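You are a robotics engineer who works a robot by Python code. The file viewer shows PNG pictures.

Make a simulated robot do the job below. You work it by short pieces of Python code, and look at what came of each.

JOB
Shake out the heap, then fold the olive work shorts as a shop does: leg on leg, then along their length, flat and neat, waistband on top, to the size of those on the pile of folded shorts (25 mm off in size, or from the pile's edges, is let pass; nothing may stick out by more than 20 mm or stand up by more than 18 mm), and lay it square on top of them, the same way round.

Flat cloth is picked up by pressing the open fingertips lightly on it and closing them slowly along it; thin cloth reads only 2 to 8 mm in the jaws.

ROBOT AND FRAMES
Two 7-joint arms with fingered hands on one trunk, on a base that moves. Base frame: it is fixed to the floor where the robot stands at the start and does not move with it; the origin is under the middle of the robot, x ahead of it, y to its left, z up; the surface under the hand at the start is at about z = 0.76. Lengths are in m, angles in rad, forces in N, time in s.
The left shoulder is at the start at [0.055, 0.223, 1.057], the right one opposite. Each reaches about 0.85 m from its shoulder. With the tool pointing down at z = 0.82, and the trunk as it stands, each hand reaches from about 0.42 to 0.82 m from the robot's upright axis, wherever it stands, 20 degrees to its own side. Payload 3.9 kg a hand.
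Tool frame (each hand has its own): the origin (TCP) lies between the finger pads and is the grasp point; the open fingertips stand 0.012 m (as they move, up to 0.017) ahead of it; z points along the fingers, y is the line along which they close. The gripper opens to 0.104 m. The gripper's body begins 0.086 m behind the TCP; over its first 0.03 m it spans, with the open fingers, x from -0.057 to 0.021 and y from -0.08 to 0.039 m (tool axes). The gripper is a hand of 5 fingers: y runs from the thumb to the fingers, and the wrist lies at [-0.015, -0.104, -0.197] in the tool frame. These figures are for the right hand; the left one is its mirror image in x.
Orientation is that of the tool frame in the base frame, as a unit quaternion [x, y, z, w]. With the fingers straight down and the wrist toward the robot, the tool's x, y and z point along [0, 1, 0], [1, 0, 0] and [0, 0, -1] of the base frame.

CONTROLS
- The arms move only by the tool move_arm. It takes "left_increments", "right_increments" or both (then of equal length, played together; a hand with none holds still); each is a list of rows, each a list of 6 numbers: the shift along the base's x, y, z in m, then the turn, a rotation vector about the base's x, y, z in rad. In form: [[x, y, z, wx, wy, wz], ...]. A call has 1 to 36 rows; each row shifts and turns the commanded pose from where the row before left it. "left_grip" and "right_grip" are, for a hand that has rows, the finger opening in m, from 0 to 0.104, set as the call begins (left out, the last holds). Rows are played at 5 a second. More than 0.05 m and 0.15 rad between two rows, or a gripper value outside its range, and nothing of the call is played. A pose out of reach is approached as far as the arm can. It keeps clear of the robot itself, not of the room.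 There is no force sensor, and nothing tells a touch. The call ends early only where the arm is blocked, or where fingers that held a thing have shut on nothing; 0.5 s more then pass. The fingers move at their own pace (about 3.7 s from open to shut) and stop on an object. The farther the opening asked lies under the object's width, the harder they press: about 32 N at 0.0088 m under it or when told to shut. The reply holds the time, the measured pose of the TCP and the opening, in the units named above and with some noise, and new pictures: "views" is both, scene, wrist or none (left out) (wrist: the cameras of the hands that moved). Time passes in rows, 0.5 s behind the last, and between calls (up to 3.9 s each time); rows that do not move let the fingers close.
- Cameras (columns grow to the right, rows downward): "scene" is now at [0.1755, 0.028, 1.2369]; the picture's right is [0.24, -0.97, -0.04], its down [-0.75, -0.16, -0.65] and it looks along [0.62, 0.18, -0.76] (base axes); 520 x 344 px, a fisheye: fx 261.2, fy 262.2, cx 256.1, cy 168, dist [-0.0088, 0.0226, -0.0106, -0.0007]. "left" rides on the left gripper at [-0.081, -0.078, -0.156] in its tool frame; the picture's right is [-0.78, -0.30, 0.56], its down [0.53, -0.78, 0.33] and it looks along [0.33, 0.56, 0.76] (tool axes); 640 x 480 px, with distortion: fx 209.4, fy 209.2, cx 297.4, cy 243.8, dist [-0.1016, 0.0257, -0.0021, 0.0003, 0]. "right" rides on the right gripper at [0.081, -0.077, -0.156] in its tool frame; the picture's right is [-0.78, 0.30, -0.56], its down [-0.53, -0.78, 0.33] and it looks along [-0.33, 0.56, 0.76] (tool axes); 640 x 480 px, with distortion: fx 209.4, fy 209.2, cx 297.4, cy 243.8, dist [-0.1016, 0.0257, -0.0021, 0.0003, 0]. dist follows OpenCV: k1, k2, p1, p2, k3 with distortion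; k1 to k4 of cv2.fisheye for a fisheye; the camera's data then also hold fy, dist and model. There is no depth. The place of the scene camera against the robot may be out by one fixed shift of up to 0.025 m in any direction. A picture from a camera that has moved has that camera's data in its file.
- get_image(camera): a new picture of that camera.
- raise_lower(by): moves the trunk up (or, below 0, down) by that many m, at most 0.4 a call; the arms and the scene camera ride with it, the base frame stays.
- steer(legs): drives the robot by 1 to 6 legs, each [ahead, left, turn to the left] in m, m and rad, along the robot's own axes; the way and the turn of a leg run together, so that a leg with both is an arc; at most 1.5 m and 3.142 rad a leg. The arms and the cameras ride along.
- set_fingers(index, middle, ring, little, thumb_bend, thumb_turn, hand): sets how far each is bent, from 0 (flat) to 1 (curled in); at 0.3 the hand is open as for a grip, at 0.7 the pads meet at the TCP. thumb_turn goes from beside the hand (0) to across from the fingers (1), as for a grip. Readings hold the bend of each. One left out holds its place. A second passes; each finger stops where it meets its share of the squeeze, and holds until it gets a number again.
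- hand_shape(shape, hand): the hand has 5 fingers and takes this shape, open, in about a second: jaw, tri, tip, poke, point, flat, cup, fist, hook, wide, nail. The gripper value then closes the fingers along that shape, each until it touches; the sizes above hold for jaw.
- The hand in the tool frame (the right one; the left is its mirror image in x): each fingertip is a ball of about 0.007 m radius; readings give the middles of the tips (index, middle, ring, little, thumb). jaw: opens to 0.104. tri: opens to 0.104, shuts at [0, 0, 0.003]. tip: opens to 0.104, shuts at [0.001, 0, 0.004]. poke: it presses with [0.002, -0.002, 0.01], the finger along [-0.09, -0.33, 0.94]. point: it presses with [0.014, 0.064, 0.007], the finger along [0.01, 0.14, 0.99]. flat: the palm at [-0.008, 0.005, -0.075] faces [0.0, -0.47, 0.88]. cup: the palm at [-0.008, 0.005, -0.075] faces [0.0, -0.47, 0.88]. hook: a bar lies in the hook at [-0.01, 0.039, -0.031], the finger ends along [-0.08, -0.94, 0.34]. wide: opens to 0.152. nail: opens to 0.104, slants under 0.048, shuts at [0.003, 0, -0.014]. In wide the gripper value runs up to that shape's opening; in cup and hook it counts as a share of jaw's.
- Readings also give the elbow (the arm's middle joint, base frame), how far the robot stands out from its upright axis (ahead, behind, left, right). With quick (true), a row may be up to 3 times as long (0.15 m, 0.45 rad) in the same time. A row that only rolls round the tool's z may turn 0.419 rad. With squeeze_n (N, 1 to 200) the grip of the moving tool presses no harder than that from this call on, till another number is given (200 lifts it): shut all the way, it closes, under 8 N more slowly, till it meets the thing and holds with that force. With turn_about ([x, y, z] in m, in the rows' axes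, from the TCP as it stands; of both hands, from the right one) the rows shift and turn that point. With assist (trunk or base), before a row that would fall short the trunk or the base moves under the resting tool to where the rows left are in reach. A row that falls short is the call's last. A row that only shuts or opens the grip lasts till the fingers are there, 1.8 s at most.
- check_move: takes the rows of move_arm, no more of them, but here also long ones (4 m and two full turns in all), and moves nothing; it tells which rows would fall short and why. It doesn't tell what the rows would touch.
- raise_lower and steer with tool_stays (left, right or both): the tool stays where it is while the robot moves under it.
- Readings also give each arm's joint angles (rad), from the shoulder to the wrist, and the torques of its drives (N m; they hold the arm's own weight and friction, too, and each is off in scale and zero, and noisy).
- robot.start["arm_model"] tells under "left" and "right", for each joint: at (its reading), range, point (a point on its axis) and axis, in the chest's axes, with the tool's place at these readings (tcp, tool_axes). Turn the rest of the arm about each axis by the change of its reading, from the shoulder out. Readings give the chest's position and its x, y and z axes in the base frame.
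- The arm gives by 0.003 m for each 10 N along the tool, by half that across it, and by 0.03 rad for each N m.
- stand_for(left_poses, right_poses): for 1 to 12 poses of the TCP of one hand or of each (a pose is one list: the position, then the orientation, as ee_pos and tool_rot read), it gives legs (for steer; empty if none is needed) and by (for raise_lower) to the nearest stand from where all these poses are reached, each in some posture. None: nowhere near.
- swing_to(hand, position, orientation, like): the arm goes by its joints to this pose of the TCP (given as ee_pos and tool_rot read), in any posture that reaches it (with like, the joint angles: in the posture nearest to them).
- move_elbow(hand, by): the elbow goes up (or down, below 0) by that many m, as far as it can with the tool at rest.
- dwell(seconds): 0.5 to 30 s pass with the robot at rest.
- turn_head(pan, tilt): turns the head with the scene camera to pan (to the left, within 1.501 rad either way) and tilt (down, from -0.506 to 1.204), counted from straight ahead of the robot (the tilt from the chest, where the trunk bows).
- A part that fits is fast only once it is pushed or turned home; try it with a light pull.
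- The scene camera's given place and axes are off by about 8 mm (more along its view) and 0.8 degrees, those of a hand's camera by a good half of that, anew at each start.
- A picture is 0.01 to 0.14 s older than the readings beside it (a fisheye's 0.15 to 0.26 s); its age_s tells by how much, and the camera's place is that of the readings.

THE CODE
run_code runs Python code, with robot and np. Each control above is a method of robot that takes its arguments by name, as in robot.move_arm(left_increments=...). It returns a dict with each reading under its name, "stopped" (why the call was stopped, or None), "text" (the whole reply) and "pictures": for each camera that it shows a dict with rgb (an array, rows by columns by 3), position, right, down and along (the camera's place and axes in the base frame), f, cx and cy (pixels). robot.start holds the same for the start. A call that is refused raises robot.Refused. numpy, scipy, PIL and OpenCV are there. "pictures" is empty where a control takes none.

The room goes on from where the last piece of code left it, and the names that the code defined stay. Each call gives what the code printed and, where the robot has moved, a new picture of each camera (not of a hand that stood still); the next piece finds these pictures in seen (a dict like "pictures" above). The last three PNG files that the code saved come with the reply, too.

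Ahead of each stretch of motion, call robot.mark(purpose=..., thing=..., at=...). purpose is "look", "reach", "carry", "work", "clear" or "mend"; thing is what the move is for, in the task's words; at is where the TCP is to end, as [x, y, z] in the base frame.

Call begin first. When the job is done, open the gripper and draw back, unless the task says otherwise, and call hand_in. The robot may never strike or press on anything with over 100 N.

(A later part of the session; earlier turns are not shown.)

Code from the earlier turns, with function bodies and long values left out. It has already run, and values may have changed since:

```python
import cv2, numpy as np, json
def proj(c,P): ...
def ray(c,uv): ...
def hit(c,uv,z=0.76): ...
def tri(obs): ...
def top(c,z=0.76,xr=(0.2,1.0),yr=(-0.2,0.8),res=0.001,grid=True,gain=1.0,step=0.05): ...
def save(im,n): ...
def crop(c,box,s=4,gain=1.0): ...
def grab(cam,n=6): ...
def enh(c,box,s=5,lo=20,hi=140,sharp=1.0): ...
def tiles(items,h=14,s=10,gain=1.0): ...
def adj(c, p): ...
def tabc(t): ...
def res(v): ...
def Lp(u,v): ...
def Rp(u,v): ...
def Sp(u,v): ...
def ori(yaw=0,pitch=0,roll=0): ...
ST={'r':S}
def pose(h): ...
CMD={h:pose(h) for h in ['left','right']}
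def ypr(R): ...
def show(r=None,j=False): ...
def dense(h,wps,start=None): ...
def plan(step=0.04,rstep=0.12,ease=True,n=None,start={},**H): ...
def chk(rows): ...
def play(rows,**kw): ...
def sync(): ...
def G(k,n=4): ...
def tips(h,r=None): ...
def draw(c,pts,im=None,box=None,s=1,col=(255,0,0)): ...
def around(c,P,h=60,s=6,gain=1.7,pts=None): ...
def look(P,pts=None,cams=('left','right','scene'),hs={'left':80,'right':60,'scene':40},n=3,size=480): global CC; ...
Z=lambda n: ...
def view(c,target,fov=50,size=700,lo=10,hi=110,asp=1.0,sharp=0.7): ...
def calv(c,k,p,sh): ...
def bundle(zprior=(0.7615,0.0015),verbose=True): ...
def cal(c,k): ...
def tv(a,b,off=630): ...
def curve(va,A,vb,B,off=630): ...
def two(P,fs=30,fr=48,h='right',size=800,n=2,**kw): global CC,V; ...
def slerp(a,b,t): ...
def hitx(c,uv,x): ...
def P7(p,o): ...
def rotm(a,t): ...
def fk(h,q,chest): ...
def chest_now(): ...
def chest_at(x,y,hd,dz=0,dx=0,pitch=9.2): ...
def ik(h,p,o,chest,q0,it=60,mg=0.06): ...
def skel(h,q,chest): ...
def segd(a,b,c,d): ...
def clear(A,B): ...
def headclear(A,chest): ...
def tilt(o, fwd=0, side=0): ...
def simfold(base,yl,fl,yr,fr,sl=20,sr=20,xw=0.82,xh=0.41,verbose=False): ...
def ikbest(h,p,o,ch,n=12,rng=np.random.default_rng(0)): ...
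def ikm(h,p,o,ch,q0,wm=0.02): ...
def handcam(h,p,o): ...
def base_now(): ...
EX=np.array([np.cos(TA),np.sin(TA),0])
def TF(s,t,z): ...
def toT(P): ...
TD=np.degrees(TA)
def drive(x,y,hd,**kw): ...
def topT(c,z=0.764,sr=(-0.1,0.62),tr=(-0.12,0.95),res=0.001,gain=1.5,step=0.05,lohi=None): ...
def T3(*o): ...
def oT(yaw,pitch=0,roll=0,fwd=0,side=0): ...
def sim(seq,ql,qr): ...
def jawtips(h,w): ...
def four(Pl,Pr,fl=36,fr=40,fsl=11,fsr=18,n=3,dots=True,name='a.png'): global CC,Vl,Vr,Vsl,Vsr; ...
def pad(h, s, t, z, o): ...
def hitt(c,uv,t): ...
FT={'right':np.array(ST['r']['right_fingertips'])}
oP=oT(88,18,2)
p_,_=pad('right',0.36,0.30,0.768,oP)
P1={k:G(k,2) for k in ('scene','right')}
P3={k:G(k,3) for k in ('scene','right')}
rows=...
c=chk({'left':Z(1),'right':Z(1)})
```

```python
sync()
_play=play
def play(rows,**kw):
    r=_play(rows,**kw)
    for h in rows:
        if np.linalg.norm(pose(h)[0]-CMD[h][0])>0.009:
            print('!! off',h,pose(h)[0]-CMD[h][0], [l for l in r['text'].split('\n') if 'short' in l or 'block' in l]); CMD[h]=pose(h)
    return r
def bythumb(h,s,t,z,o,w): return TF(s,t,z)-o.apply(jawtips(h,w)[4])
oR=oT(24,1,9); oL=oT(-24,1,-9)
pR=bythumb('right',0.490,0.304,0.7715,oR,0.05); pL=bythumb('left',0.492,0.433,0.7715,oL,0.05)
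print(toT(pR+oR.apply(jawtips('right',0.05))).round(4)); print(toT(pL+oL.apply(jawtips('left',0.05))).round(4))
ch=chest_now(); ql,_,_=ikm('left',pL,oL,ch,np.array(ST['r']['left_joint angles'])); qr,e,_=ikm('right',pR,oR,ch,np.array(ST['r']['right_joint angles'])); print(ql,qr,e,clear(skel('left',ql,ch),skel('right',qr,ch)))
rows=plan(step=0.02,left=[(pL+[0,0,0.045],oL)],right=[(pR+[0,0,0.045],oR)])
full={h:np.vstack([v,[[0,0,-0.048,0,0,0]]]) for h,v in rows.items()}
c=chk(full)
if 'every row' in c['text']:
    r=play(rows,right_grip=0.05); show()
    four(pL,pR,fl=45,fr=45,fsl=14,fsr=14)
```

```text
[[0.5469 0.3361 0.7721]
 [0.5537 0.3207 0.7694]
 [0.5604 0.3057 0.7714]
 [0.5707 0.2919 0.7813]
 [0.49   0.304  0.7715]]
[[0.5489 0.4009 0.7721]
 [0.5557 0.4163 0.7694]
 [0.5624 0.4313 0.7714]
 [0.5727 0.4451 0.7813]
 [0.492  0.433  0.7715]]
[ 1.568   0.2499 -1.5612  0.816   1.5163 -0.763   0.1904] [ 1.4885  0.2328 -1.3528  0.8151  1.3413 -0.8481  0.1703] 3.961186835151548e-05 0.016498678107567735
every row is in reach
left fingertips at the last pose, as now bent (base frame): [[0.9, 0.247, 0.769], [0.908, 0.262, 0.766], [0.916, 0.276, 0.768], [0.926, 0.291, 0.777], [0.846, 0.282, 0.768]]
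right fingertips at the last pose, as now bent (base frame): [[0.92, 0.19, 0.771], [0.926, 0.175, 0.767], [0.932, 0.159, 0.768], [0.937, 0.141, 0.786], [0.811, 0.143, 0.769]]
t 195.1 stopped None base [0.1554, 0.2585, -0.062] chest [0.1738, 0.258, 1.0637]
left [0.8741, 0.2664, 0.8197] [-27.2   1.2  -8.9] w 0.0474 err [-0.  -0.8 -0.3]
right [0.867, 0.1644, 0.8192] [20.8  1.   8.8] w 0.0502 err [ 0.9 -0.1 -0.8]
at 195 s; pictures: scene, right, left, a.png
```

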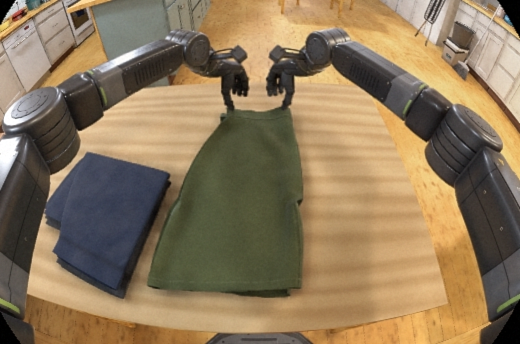

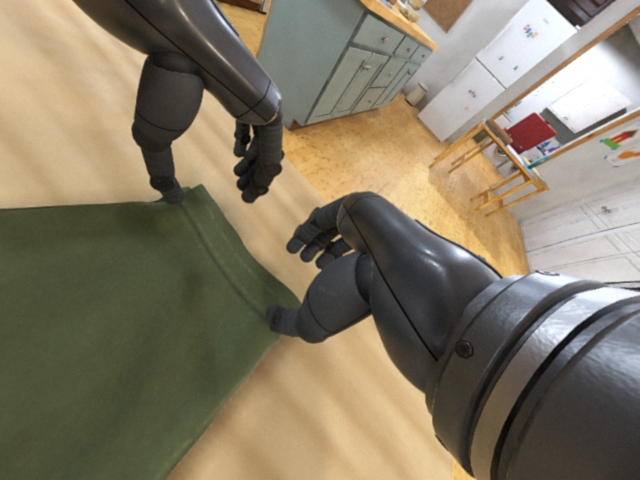

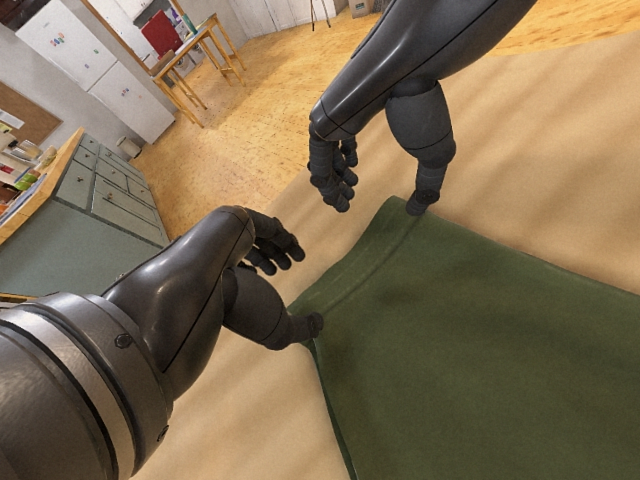

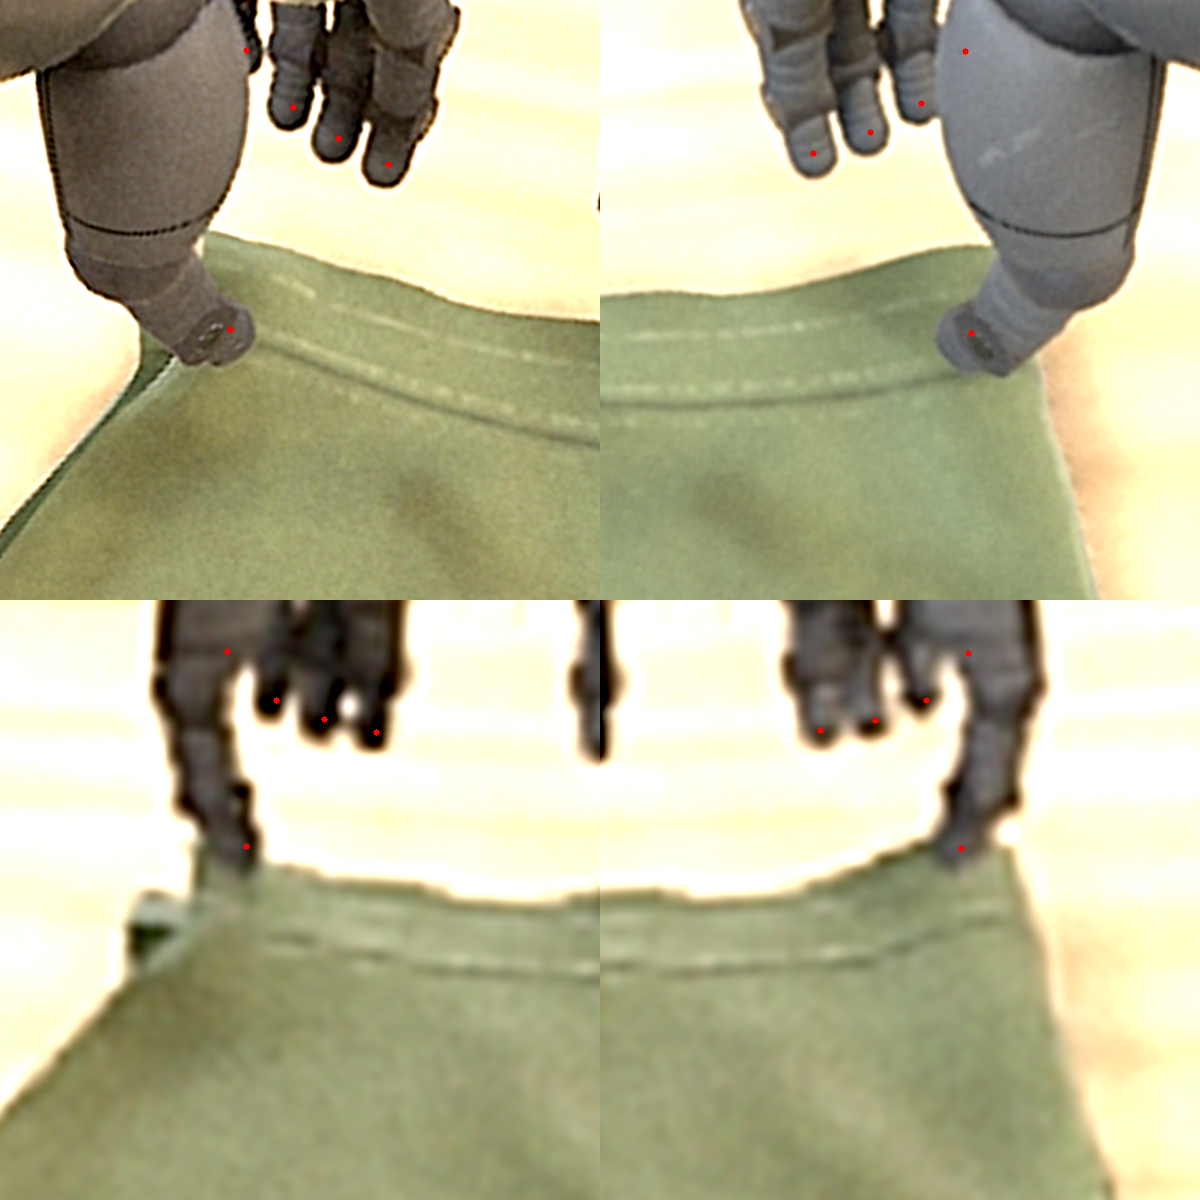

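```python
oR=oT(24,2.5,7); oL=oT(-24,2.5,-7)
pR=bythumb('right',0.492,0.304,0.7685,oR,0.05); pL=bythumb('left',0.495,0.434,0.7685,oL,0.05)
r=play(plan(step=0.012,left=[(pL,oL)],right=[(pR,oR)])); show(j=True); print(toT(tips('left')),toT(tips('right')))
four(pL,pR,fl=45,fr=45,fsl=14,fsr=14,dots=False)
```

```text
t 196.7 stopped None base [0.1554, 0.2585, -0.062] chest [0.1719, 0.2582, 1.0632]
left [0.8776, 0.2679, 0.7775] [-27.1   2.5  -7.1] w 0.048 err [ 0.6 -0.1  4.6]
   q [1.635, 0.257, -1.721, 0.855, 1.578, -0.681, 0.251] tq [13.11, -0.53, 4.47, -0.42, -0.08, 0.23, -0.24] elb [0.547, 0.522, 1.024] bend [0.51, 0.51, 0.51, 0.5, 0.53, 1.0]
right [0.8683, 0.164, 0.7766] [20.8  2.1  7. ] w 0.0506 err [ 0.3 -0.4  3.7]
   q [1.497, 0.246, -1.377, 0.853, 1.304, -0.831, 0.208] tq [18.42, 0.48, 3.9, -0.19, -0.04, 0.21, -0.2] elb [0.506, -0.047, 0.987] bend [0.51, 0.51, 0.51, 0.51, 0.5, 1.0]
[[0.553  0.4024 0.7744]
 [0.5597 0.4177 0.7739]
 [0.5669 0.4322 0.7755]
 [0.5756 0.4473 0.7861]
 [0.4954 0.4336 0.7728]] [[0.5496 0.3366 0.7745]
 [0.5563 0.3202 0.7726]
 [0.5637 0.3047 0.774 ]
 [0.5714 0.2916 0.7846]
 [0.4927 0.3032 0.7719]]
at 197 s; pictures: scene, right, left, a.png
```

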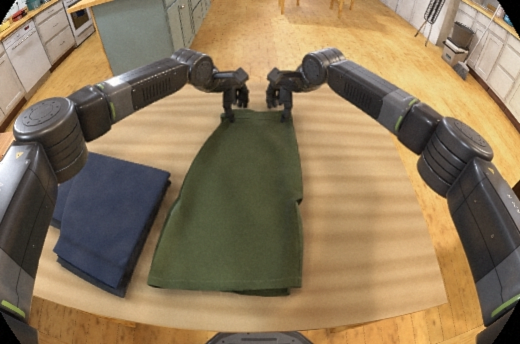

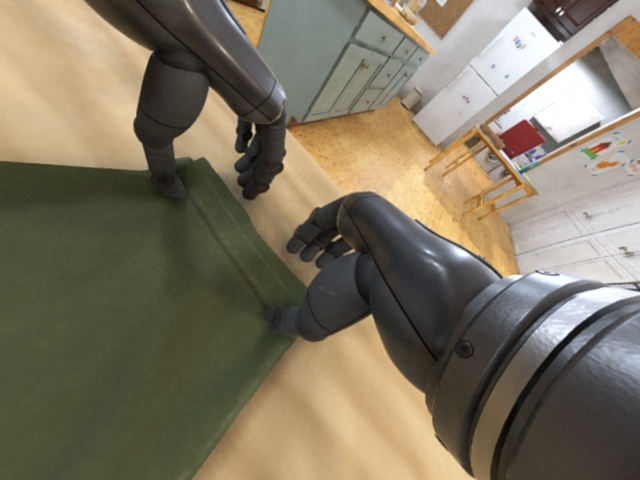

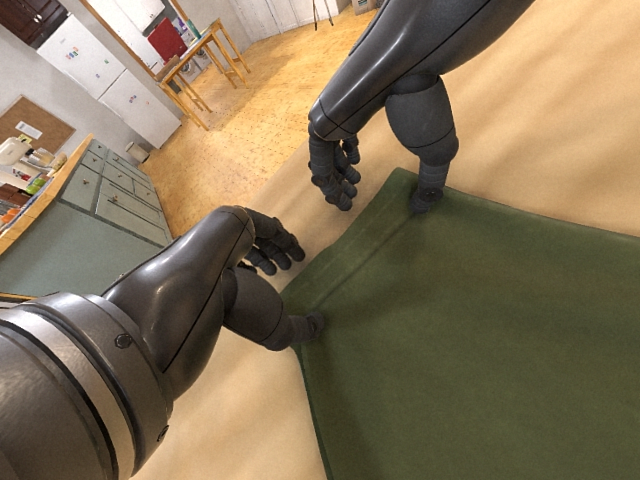

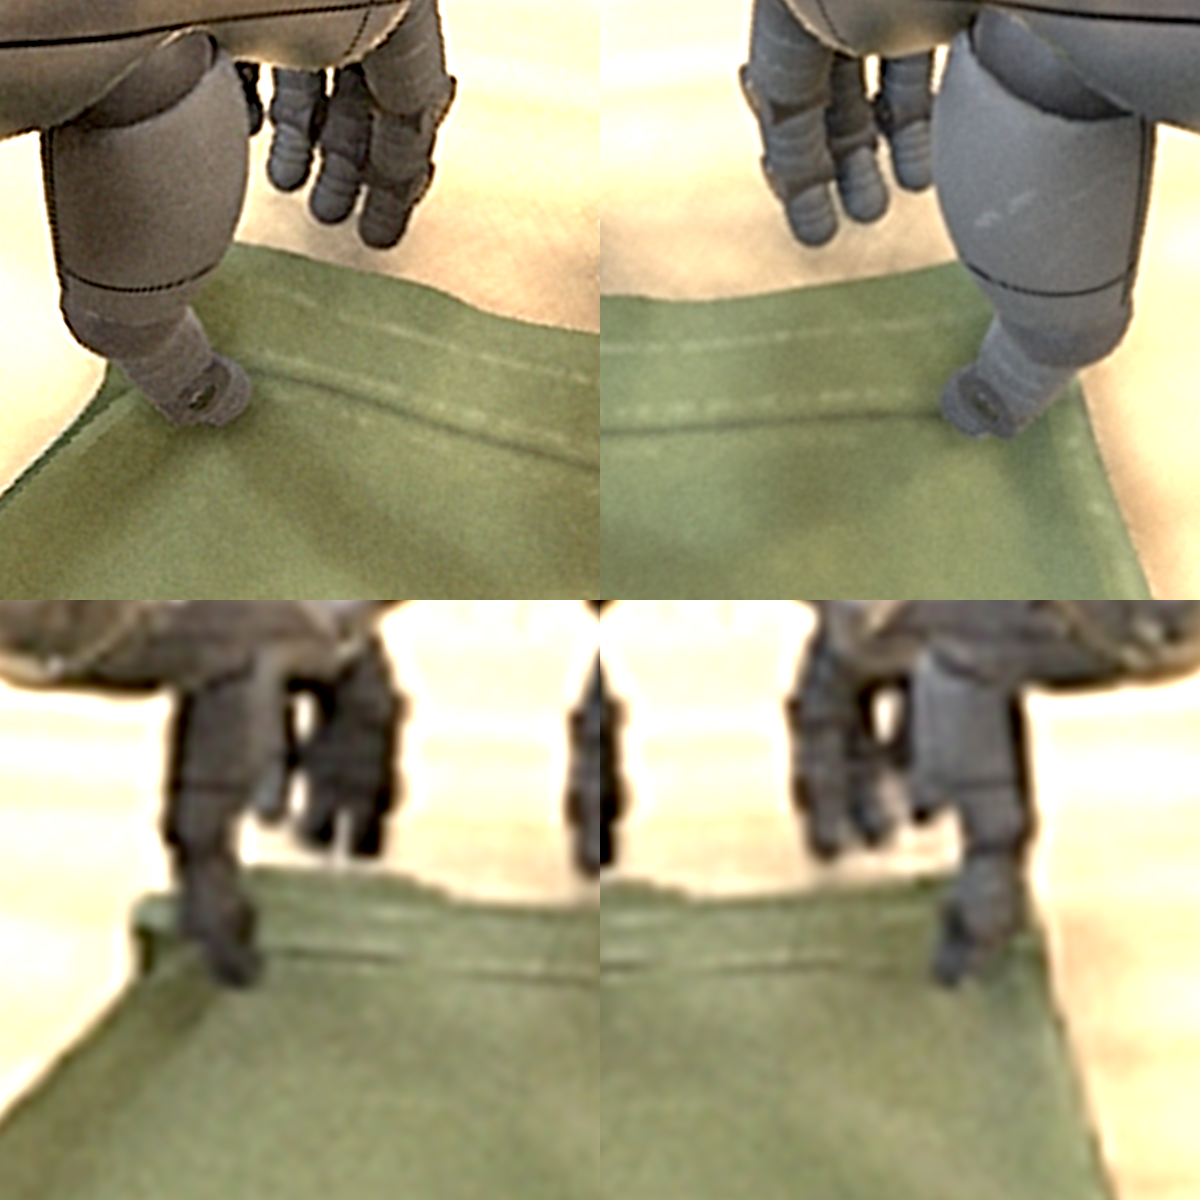

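```python
oR=oT(24,-3,5); oL=oT(-24,-3,-5)
pR=bythumb('right',0.492,0.304,0.7690,oR,0.05); pL=bythumb('left',0.495,0.434,0.7693,oL,0.05)
r=play(plan(n=2,left=[(pL,oL)],right=[(pR,oR)])); show(); print(toT(tips('left')),toT(tips('right')))
oR=oT(24,-4.5,5); oL=oT(-24,-4.5,-5)
pR=bythumb('right',0.497,0.306,0.7695,oR,0.0); pL=bythumb('left',0.500,0.432,0.7698,oL,0.0)
rows=plan(n=7,ease=False,left=[(pL,oL)],right=[(pR,oR)])
r=play({h:np.vstack([v,Z(3)]) for h,v in rows.items()},left_grip=0,right_grip=0); show(j=True); print(r['left_fingertips'],r['right_fingertips'])
four(pL,pR,fl=45,fr=45,fsl=14,fsr=14,dots=False)
```

```text
t 197.9 stopped None base [0.1554, 0.2585, -0.062] chest [0.1722, 0.2582, 1.0629]
left [0.8792, 0.2669, 0.7745] [-27.1  -2.7  -5.1] w 0.0506 err [ 2.  -0.9  3.9]
right [0.8694, 0.1654, 0.7741] [20.7 -3.2  5. ] w 0.0506 err [1.2 0.8 3.8]
[[0.5544 0.4018 0.7683]
 [0.5607 0.4174 0.7695]
 [0.5683 0.4316 0.7704]
 [0.5777 0.4459 0.7814]
 [0.4962 0.4335 0.7728]] [[0.5503 0.3378 0.7687]
 [0.5568 0.3216 0.7682]
 [0.5644 0.3058 0.7694]
 [0.5729 0.2935 0.7803]
 [0.4935 0.3045 0.7724]]
t 200.4 stopped None base [0.1554, 0.2585, -0.062] chest [0.1723, 0.2581, 1.0641]
left [0.8607, 0.274, 0.7757] [-27.6  -4.2  -5.1] w 0.0019 err [ 0.7 -2.9  3.5]
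   q [1.656, 0.236, -1.731, 0.846, 1.587, -0.813, 0.25] tq [13.4, 2.49, 2.69, -1.16, -0.51, -0.43, -0.31] elb [0.549, 0.515, 1.032] bend [0.7, 0.69, 0.71, 0.72, 0.68, 1.0]
right [0.8512, 0.1598, 0.7751] [20.8 -3.9  5.1] w 0.0 err [1.2 2.3 3.2]
   q [1.536, 0.236, -1.436, 0.859, 1.33, -0.934, 0.237] tq [18.77, 2.32, 3.65, -0.75, -0.65, -0.31, -0.23] elb [0.509, -0.044, 1.0] bend [0.69, 0.71, 0.71, 0.72, 0.68, 1.0]
[[-0.0051, 0.0048, 0.0047], [0.0115, 0.0079, 0.0045], [0.0263, -0.0001, 0.0008], [0.0434, 0.0012, -0.0118], [-0.0012, -0.0098, 0.0027]] [[0.0066, 0.0041, 0.0054], [-0.0109, 0.0029, 0.0046], [-0.0281, 0.0, 0.0007], [-0.0424, 0.0023, -0.013], [0.0016, -0.0085, 0.0019]]
at 201 s; pictures: scene, right, left, a.png
```

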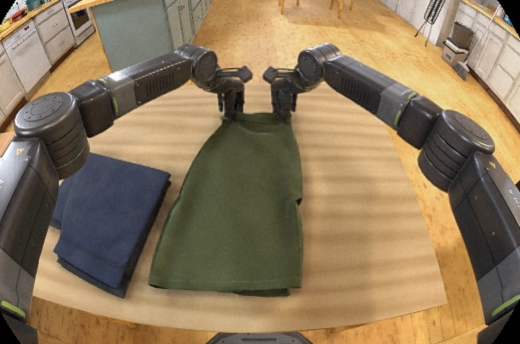

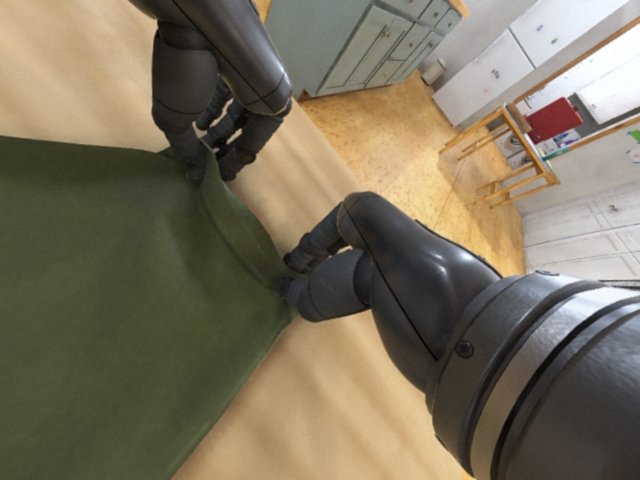

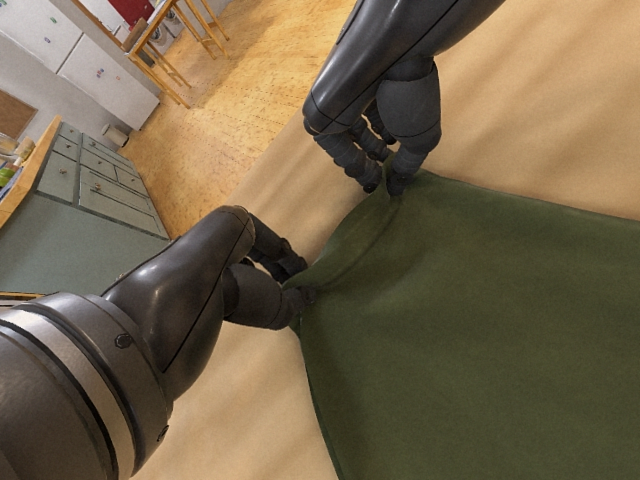

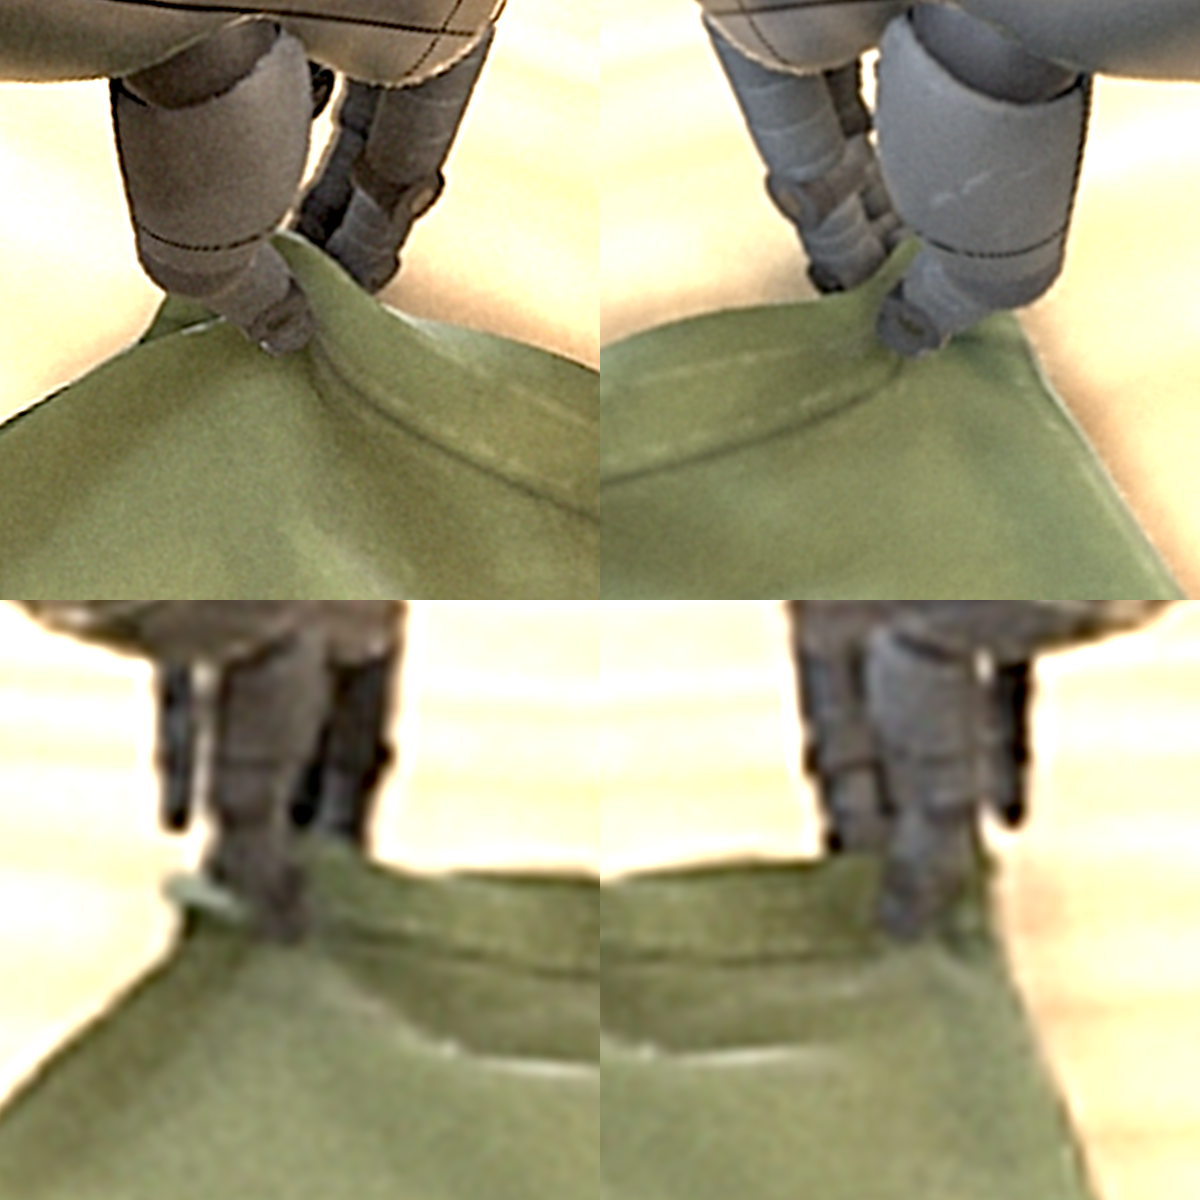

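```python
print(toT(pose('left')[0]),toT(pose('right')[0]))
robot.mark(purpose='work',thing='olive shorts: fold the waistband over the legs',at=list(map(float,TF(0.02,0.31,0.785))))
tL,tR=0.429,0.309
WL=[(TF(0.502,tL,0.82),oT(-24,-2,-7)),(TF(0.485,tL,0.865),oT(-24,2,-9))]
WR=[(TF(0.499,tR,0.82),oT(24,-2,7)),(TF(0.482,tR,0.865),oT(24,2,9))]
rows=plan(step=0.02,left=WL,right=WR); c=chk(rows)
if 'every row' in c['text']:
    r=play(rows); show()
    four(pose('left')[0]-[0,0,0.02],pose('right')[0]-[0,0,0.02],fl=55,fr=55,fsl=20,fsr=20,dots=False)
```

```text
[0.5085 0.426  0.7757] [0.5056 0.3114 0.7751]
every row is in reach
left fingertips at the last pose, as now bent (base frame): [[0.841, 0.27, 0.86], [0.849, 0.286, 0.859], [0.85, 0.302, 0.859], [0.86, 0.317, 0.869], [0.829, 0.28, 0.861]]
right fingertips at the last pose, as now bent (base frame): [[0.828, 0.166, 0.862], [0.832, 0.149, 0.86], [0.838, 0.132, 0.859], [0.845, 0.118, 0.87], [0.82, 0.157, 0.862]]
t 202.7 stopped None base [0.1554, 0.2585, -0.062] chest [0.1735, 0.2581, 1.0637]
left [0.8379, 0.2776, 0.8646] [-27.3   1.8  -8.9] w 0.0 err [ 0.5 -0.8 -0.4]
right [0.8283, 0.1586, 0.8641] [20.5  1.9  8.7] w 0.0 err [ 0.8 -0.1 -0.9]
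at 203 s; pictures: scene, right, left, a.png
```

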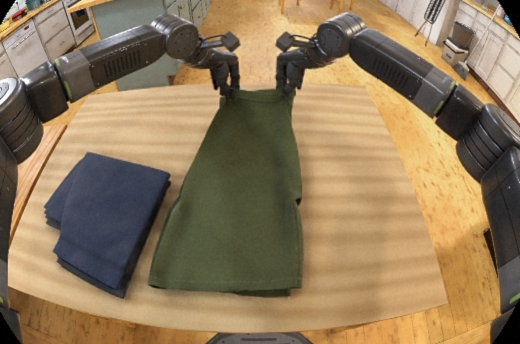

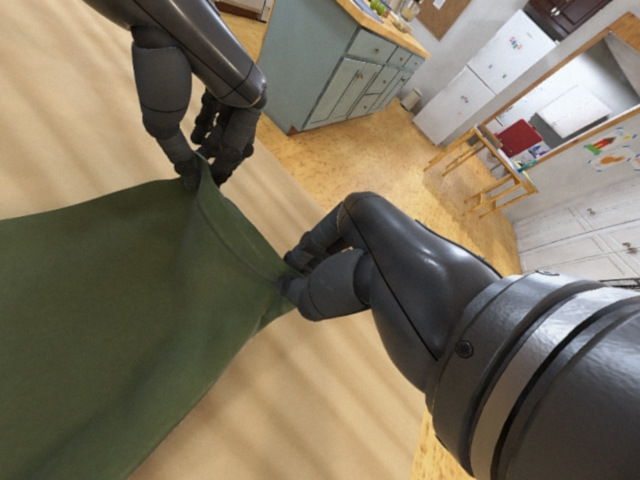

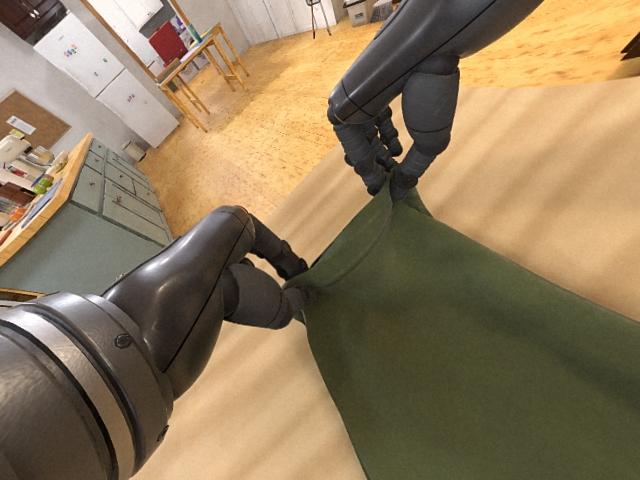

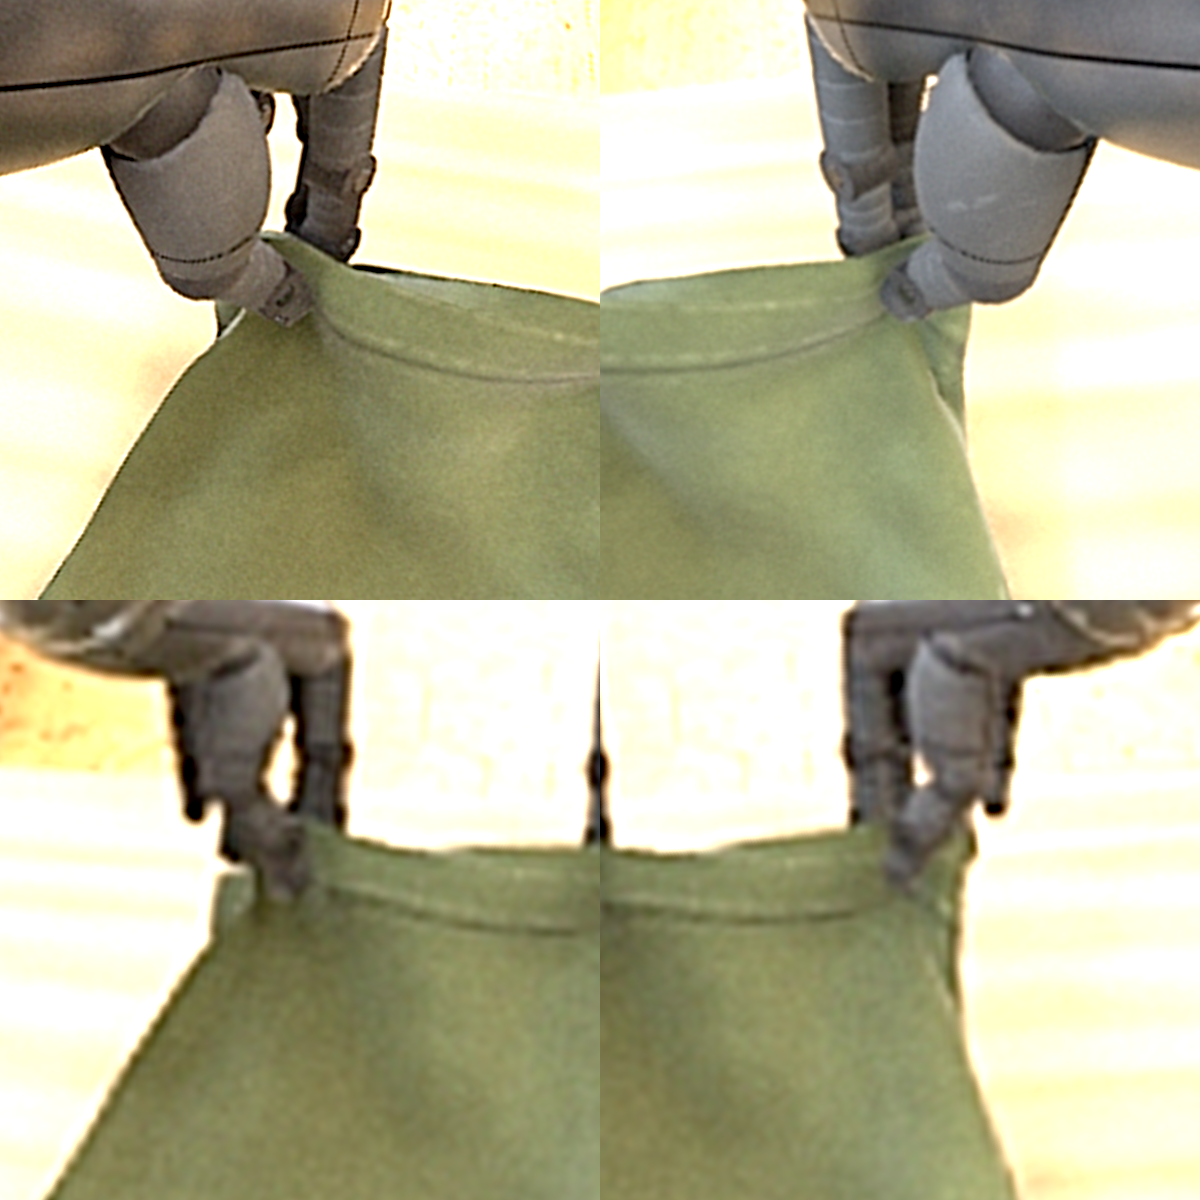

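```python
WL=[(TF(0.458,tL,0.905),oT(-24,8,-9)),(TF(0.423,tL,0.935),oT(-24,14,-9))]
WR=[(TF(0.455,tR,0.905),oT(24,8,9)),(TF(0.420,tR,0.935),oT(24,14,9))]
rows=plan(step=0.025,left=WL,right=WR); c=chk(rows)
if 'every row' in c['text']:
    r=play(rows)
    b,a=base_now(); tgt=b-0.24*EX[:2]
    r=drive(tgt[0],tgt[1],np.degrees(a)); show(); print(toT(pose('left')[0]),toT(pose('right')[0]))
    CC={k:G(k,3) for k in ('scene','left','right')}
    save(np.hstack([topT(CC[k],tr=(0.22,0.62),sr=(-0.03,0.42),res=0.0008,z=0.768,lohi=(5,130),gain=1.1) for k in ('scene','right','left')]),'b.png')
```

```text
every row is in reach
left fingertips at the last pose, as now bent (base frame): [[0.779, 0.272, 0.931], [0.785, 0.285, 0.93], [0.79, 0.305, 0.929], [0.797, 0.321, 0.939], [0.769, 0.283, 0.929]]
right fingertips at the last pose, as now bent (base frame): [[0.768, 0.17, 0.931], [0.77, 0.153, 0.93], [0.777, 0.136, 0.929], [0.782, 0.121, 0.94], [0.759, 0.161, 0.931]]
leg [-0.24  -0.001  0.   ] -> [-0.084, 0.2739, -0.066] None [0.66, 0.42, 0.48, 0.48]
t 207.0 stopped None base [-0.084, 0.2739, -0.066] chest [-0.0645, 0.2729, 1.0645]
left [0.5385, 0.2925, 0.9351] [-27.5  13.9  -9. ] w 0.0 err [ 0.8 -0.9 -0.8]
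right [0.528, 0.1734, 0.9352] [20.2 13.8  8.8] w 0.0 err [ 1.1 -0.1 -1.4]
[0.1858 0.4257 0.9351] [0.1822 0.3062 0.9352]
at 208 s; pictures: scene, right, left, b.png
```

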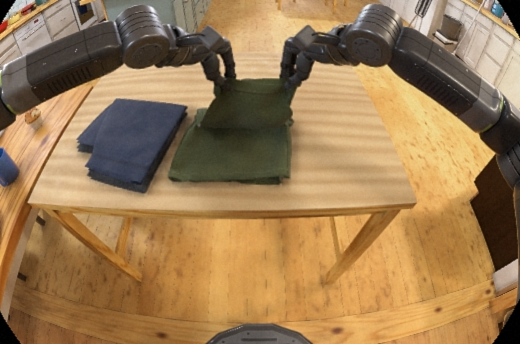

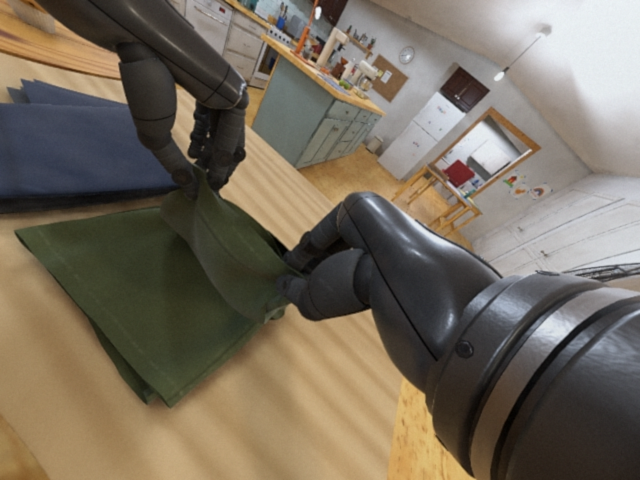

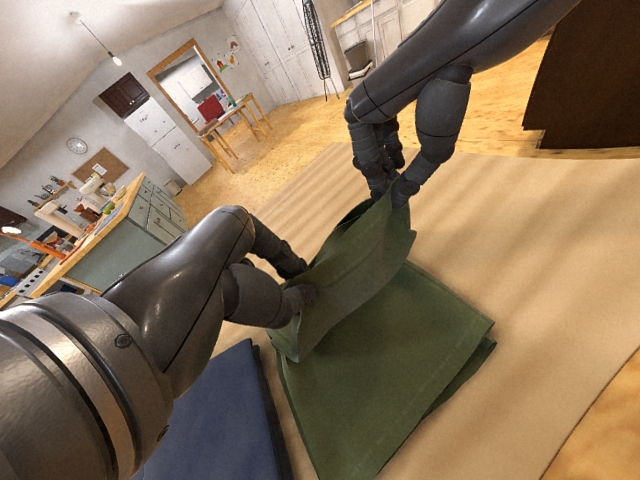

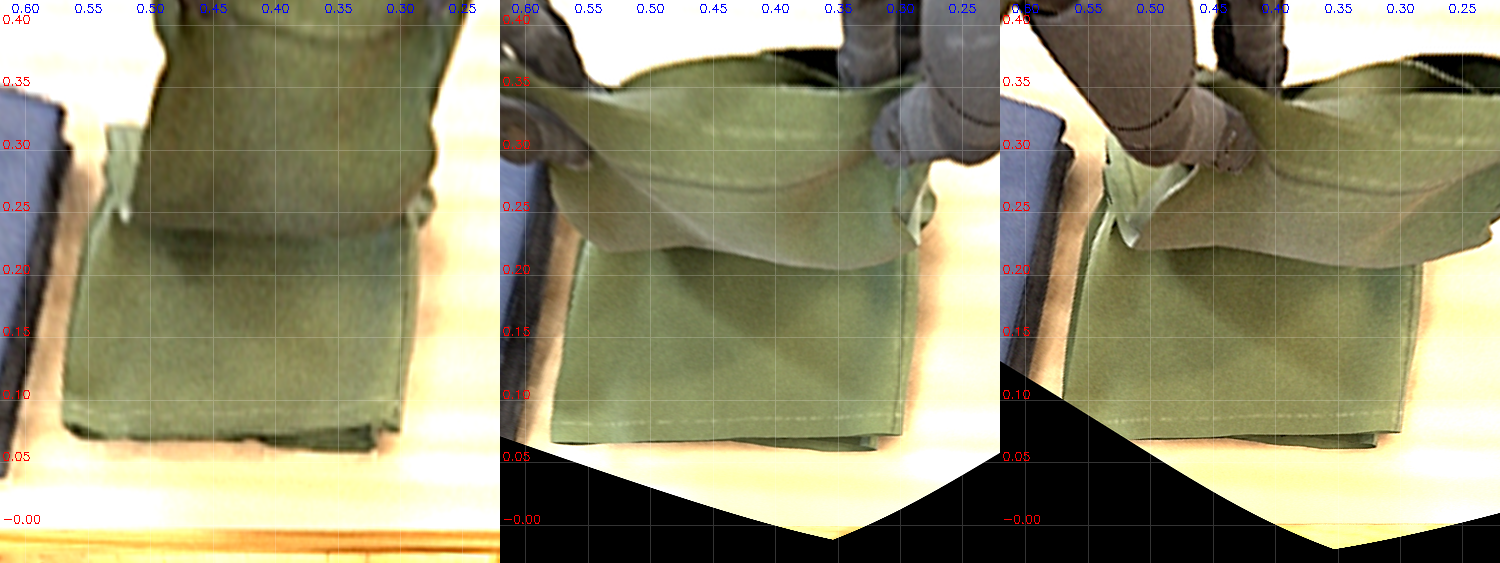

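```python
WL=[(TF(0.13,tL,0.878),oT(-24,17,-9)),(TF(0.07,tL,0.818),oT(-24,19,-9)),(TF(0.042,tL,0.793),oT(-24,20,-9))]
WR=[(TF(0.127,tR,0.878),oT(24,17,9)),(TF(0.067,tR,0.818),oT(24,19,9)),(TF(0.039,tR,0.793),oT(24,20,9))]
rows=plan(step=0.022,left=WL,right=WR); c=chk(rows)
if 'every row' in c['text']:
    r=play(rows); show(j=True)
    CC={k:G(k,4) for k in ('scene','left','right')}
    save(np.hstack([topT(CC[k],tr=(0.22,0.62),sr=(-0.05,0.36),res=0.0008,z=0.775,lohi=(5,130),gain=1.1) for k in ('scene','right','left')]),'b.png')
```

```text
every row is in reach
left fingertips at the last pose, as now bent (base frame): [[0.4, 0.293, 0.79], [0.406, 0.306, 0.789], [0.411, 0.326, 0.786], [0.417, 0.343, 0.797], [0.39, 0.305, 0.787]]
right fingertips at the last pose, as now bent (base frame): [[0.389, 0.193, 0.789], [0.391, 0.174, 0.787], [0.398, 0.158, 0.786], [0.402, 0.143, 0.797], [0.381, 0.184, 0.787]]
t 211.0 stopped None base [-0.084, 0.2739, -0.066] chest [-0.0649, 0.2729, 1.0642]
left [0.3971, 0.3034, 0.7911] [-27.   19.6  -9.2] w 0.0 err [ 1.9 -0.7 -1.9]
   q [1.459, 0.862, -1.716, 2.222, 0.255, -0.88, 1.47] tq [10.06, 2.23, 8.16, 1.41, -0.54, 0.02, -0.08] elb [0.224, 0.713, 0.995] bend [0.67, 0.7, 0.72, 0.72, 0.69, 1.0]
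right [0.3871, 0.1836, 0.791] [20.3 19.4  9. ] w 0.0 err [ 1.9 -0.9 -2. ]
   q [1.189, 0.85, -1.405, 2.218, 0.333, -0.927, 1.216] tq [13.51, 2.82, 7.07, 1.09, -0.89, 0.08, -0.1] elb [0.141, -0.199, 0.943] bend [0.69, 0.72, 0.72, 0.72, 0.69, 1.0]
at 211 s; pictures: scene, right, left, b.png
```

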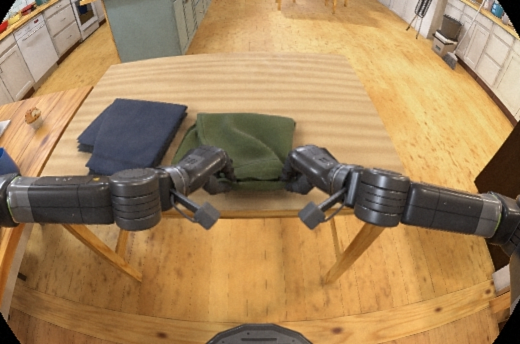

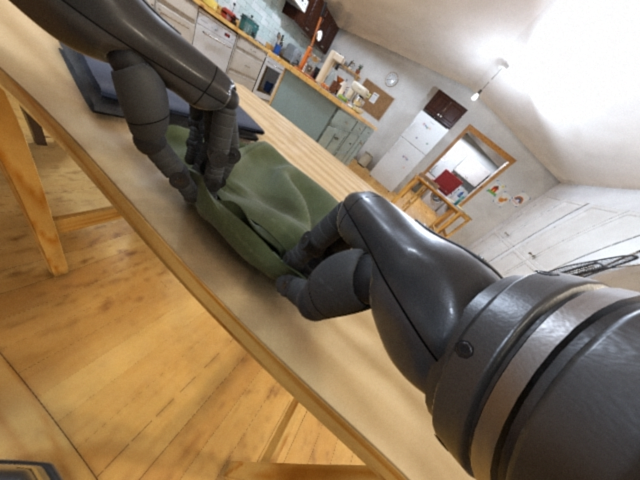

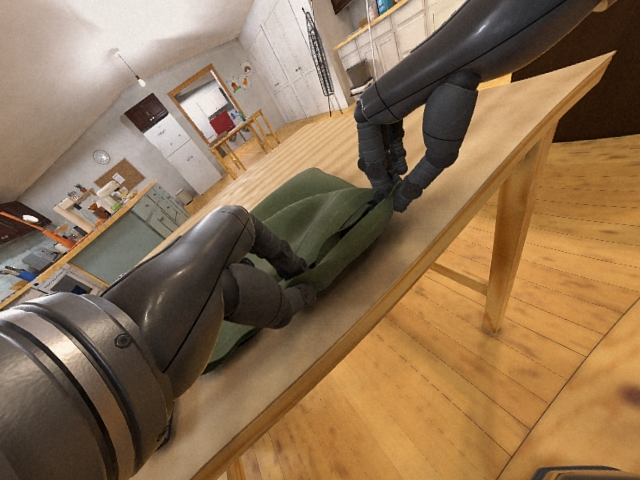

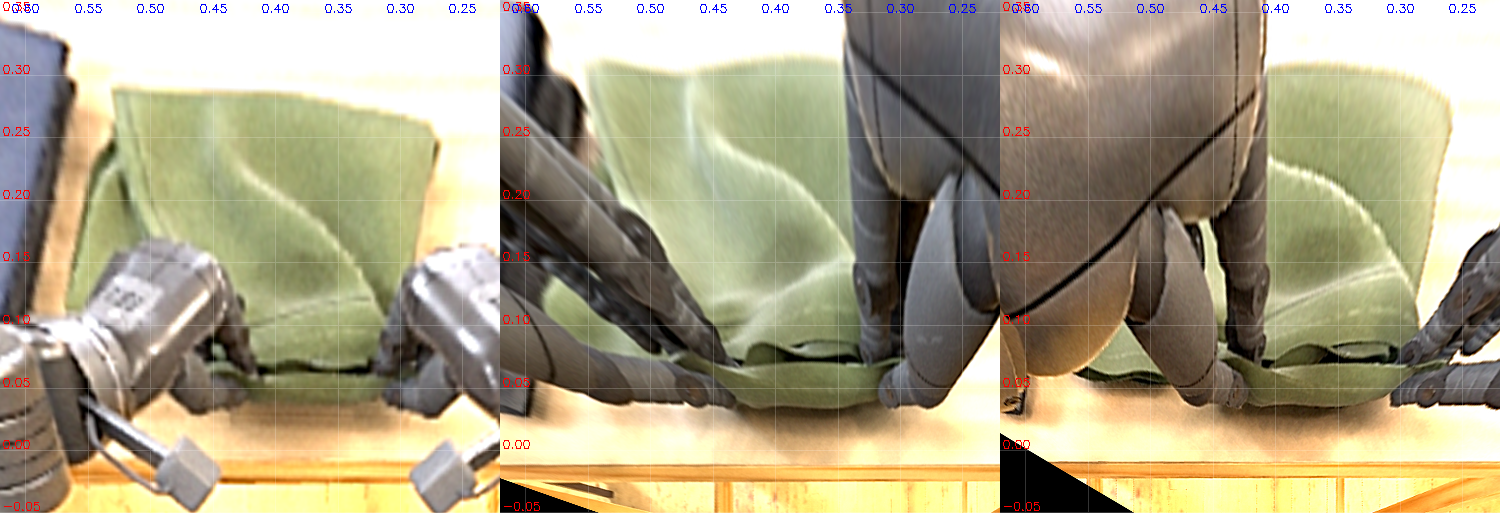

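```python
Vs=view(CC['scene'],TF(0.16,0.41,0.78),36,800,lo=5,hi=130); Vr=view(CC['right'],TF(0.14,0.42,0.78),50,800,lo=5,hi=130); Vl=view(CC['left'],TF(0.14,0.35,0.78),50,800,lo=5,hi=130)
save(Vs['rgb'],'a.png'); save(np.hstack([Vr['rgb'],Vl['rgb']]),'b.png')
```

```text
at 211 s; pictures: a.png, b.png
```

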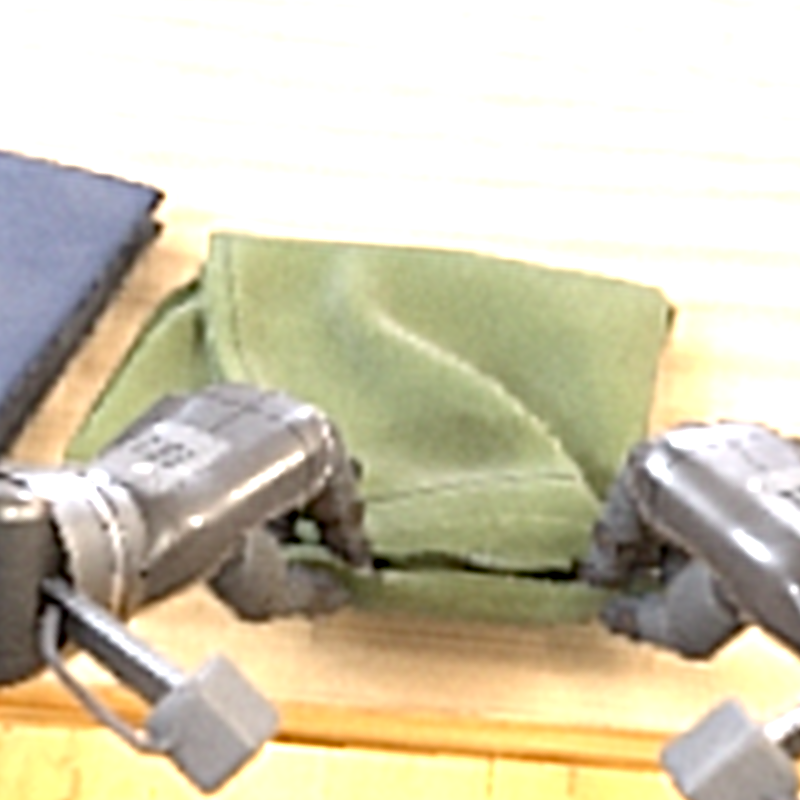

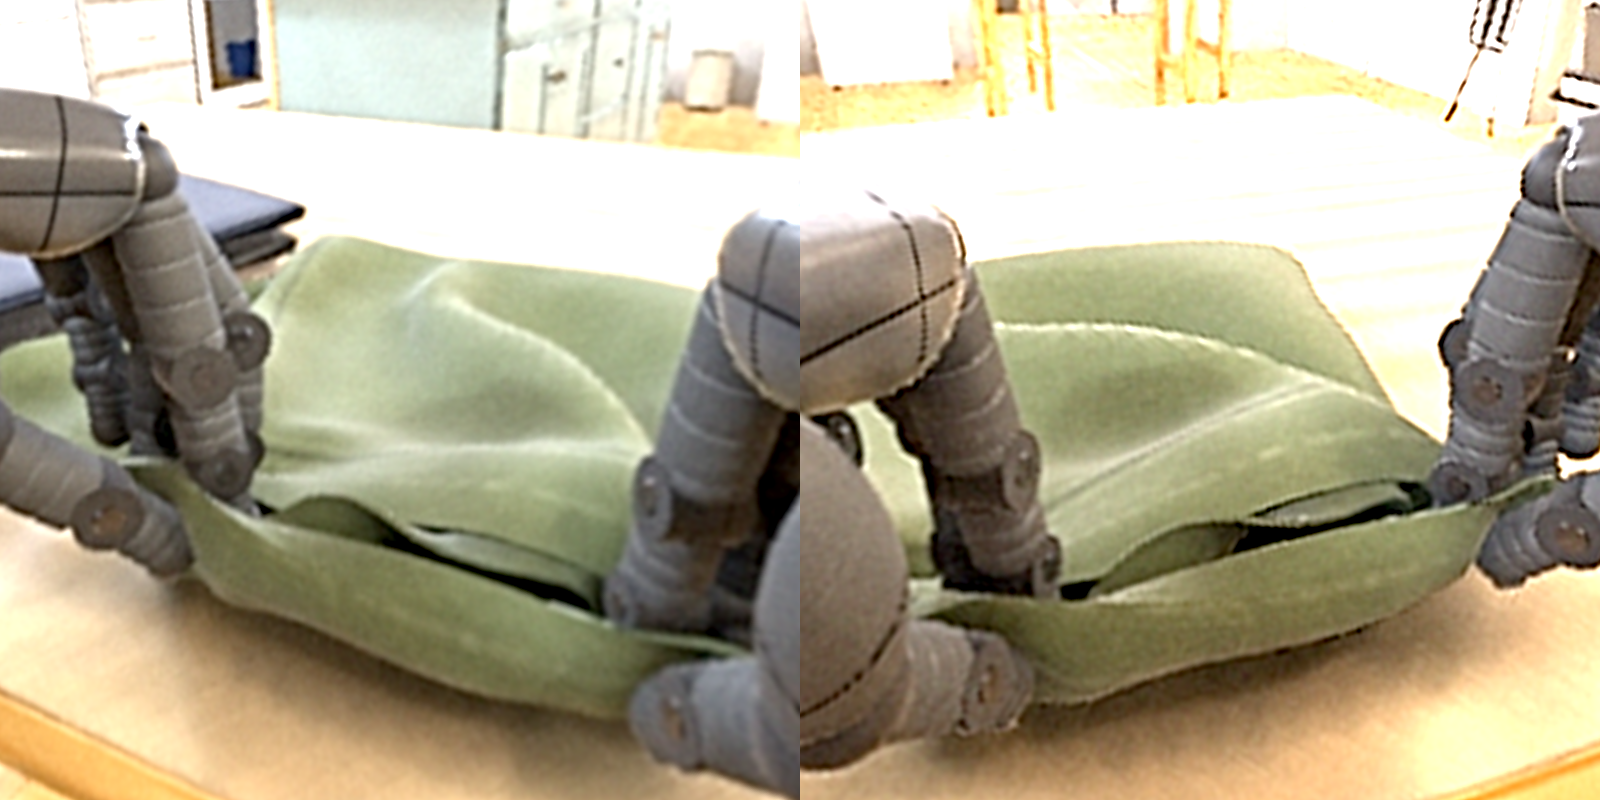

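```python
print('L',T3((Vs,(215,234)),(Vr,(332,237))),'R',T3((Vs,(657,288)),(Vl,(482,249))))
print('ridge',T3((Vs,(390,322)),(Vr,(450,297))),T3((Vs,(568,473)),(Vl,(520,382))))
print(toT(hit(Vs,[(215,234),(450,253),(657,288),(672,312),(70,450),(200,280)],0.78)))
print(toT(tips('left')),toT(tips('right')))
```

```text
L (array([0.2709, 0.5236, 0.7881]), array([0.0008, 0.0008])) R (array([0.2404, 0.2789, 0.7907]), array([0.0028, 0.0028]))
ridge (array([0.188 , 0.4198, 0.8031]), array([0.0032, 0.0032])) (array([0.0958, 0.3302, 0.8065]), array([0.0004, 0.0004]))
[[0.282  0.526  0.78  ]
 [0.2764 0.3918 0.78  ]
 [0.2561 0.2783 0.78  ]
 [0.2371 0.2715 0.78  ]
 [0.1137 0.5637 0.78  ]
 [0.2416 0.5266 0.78  ]]
[[0.0475 0.4184 0.7899]
 [0.0533 0.4318 0.7888]
 [0.0554 0.4525 0.787 ]
 [0.0615 0.4695 0.7959]
 [0.0377 0.4296 0.7871]] [[0.0428 0.3171 0.7883]
 [0.0452 0.2983 0.7877]
 [0.0536 0.2835 0.7862]
 [0.0586 0.268  0.7977]
 [0.036  0.3082 0.787 ]]
at 211 s; pictures: none, as the robot has not moved
```

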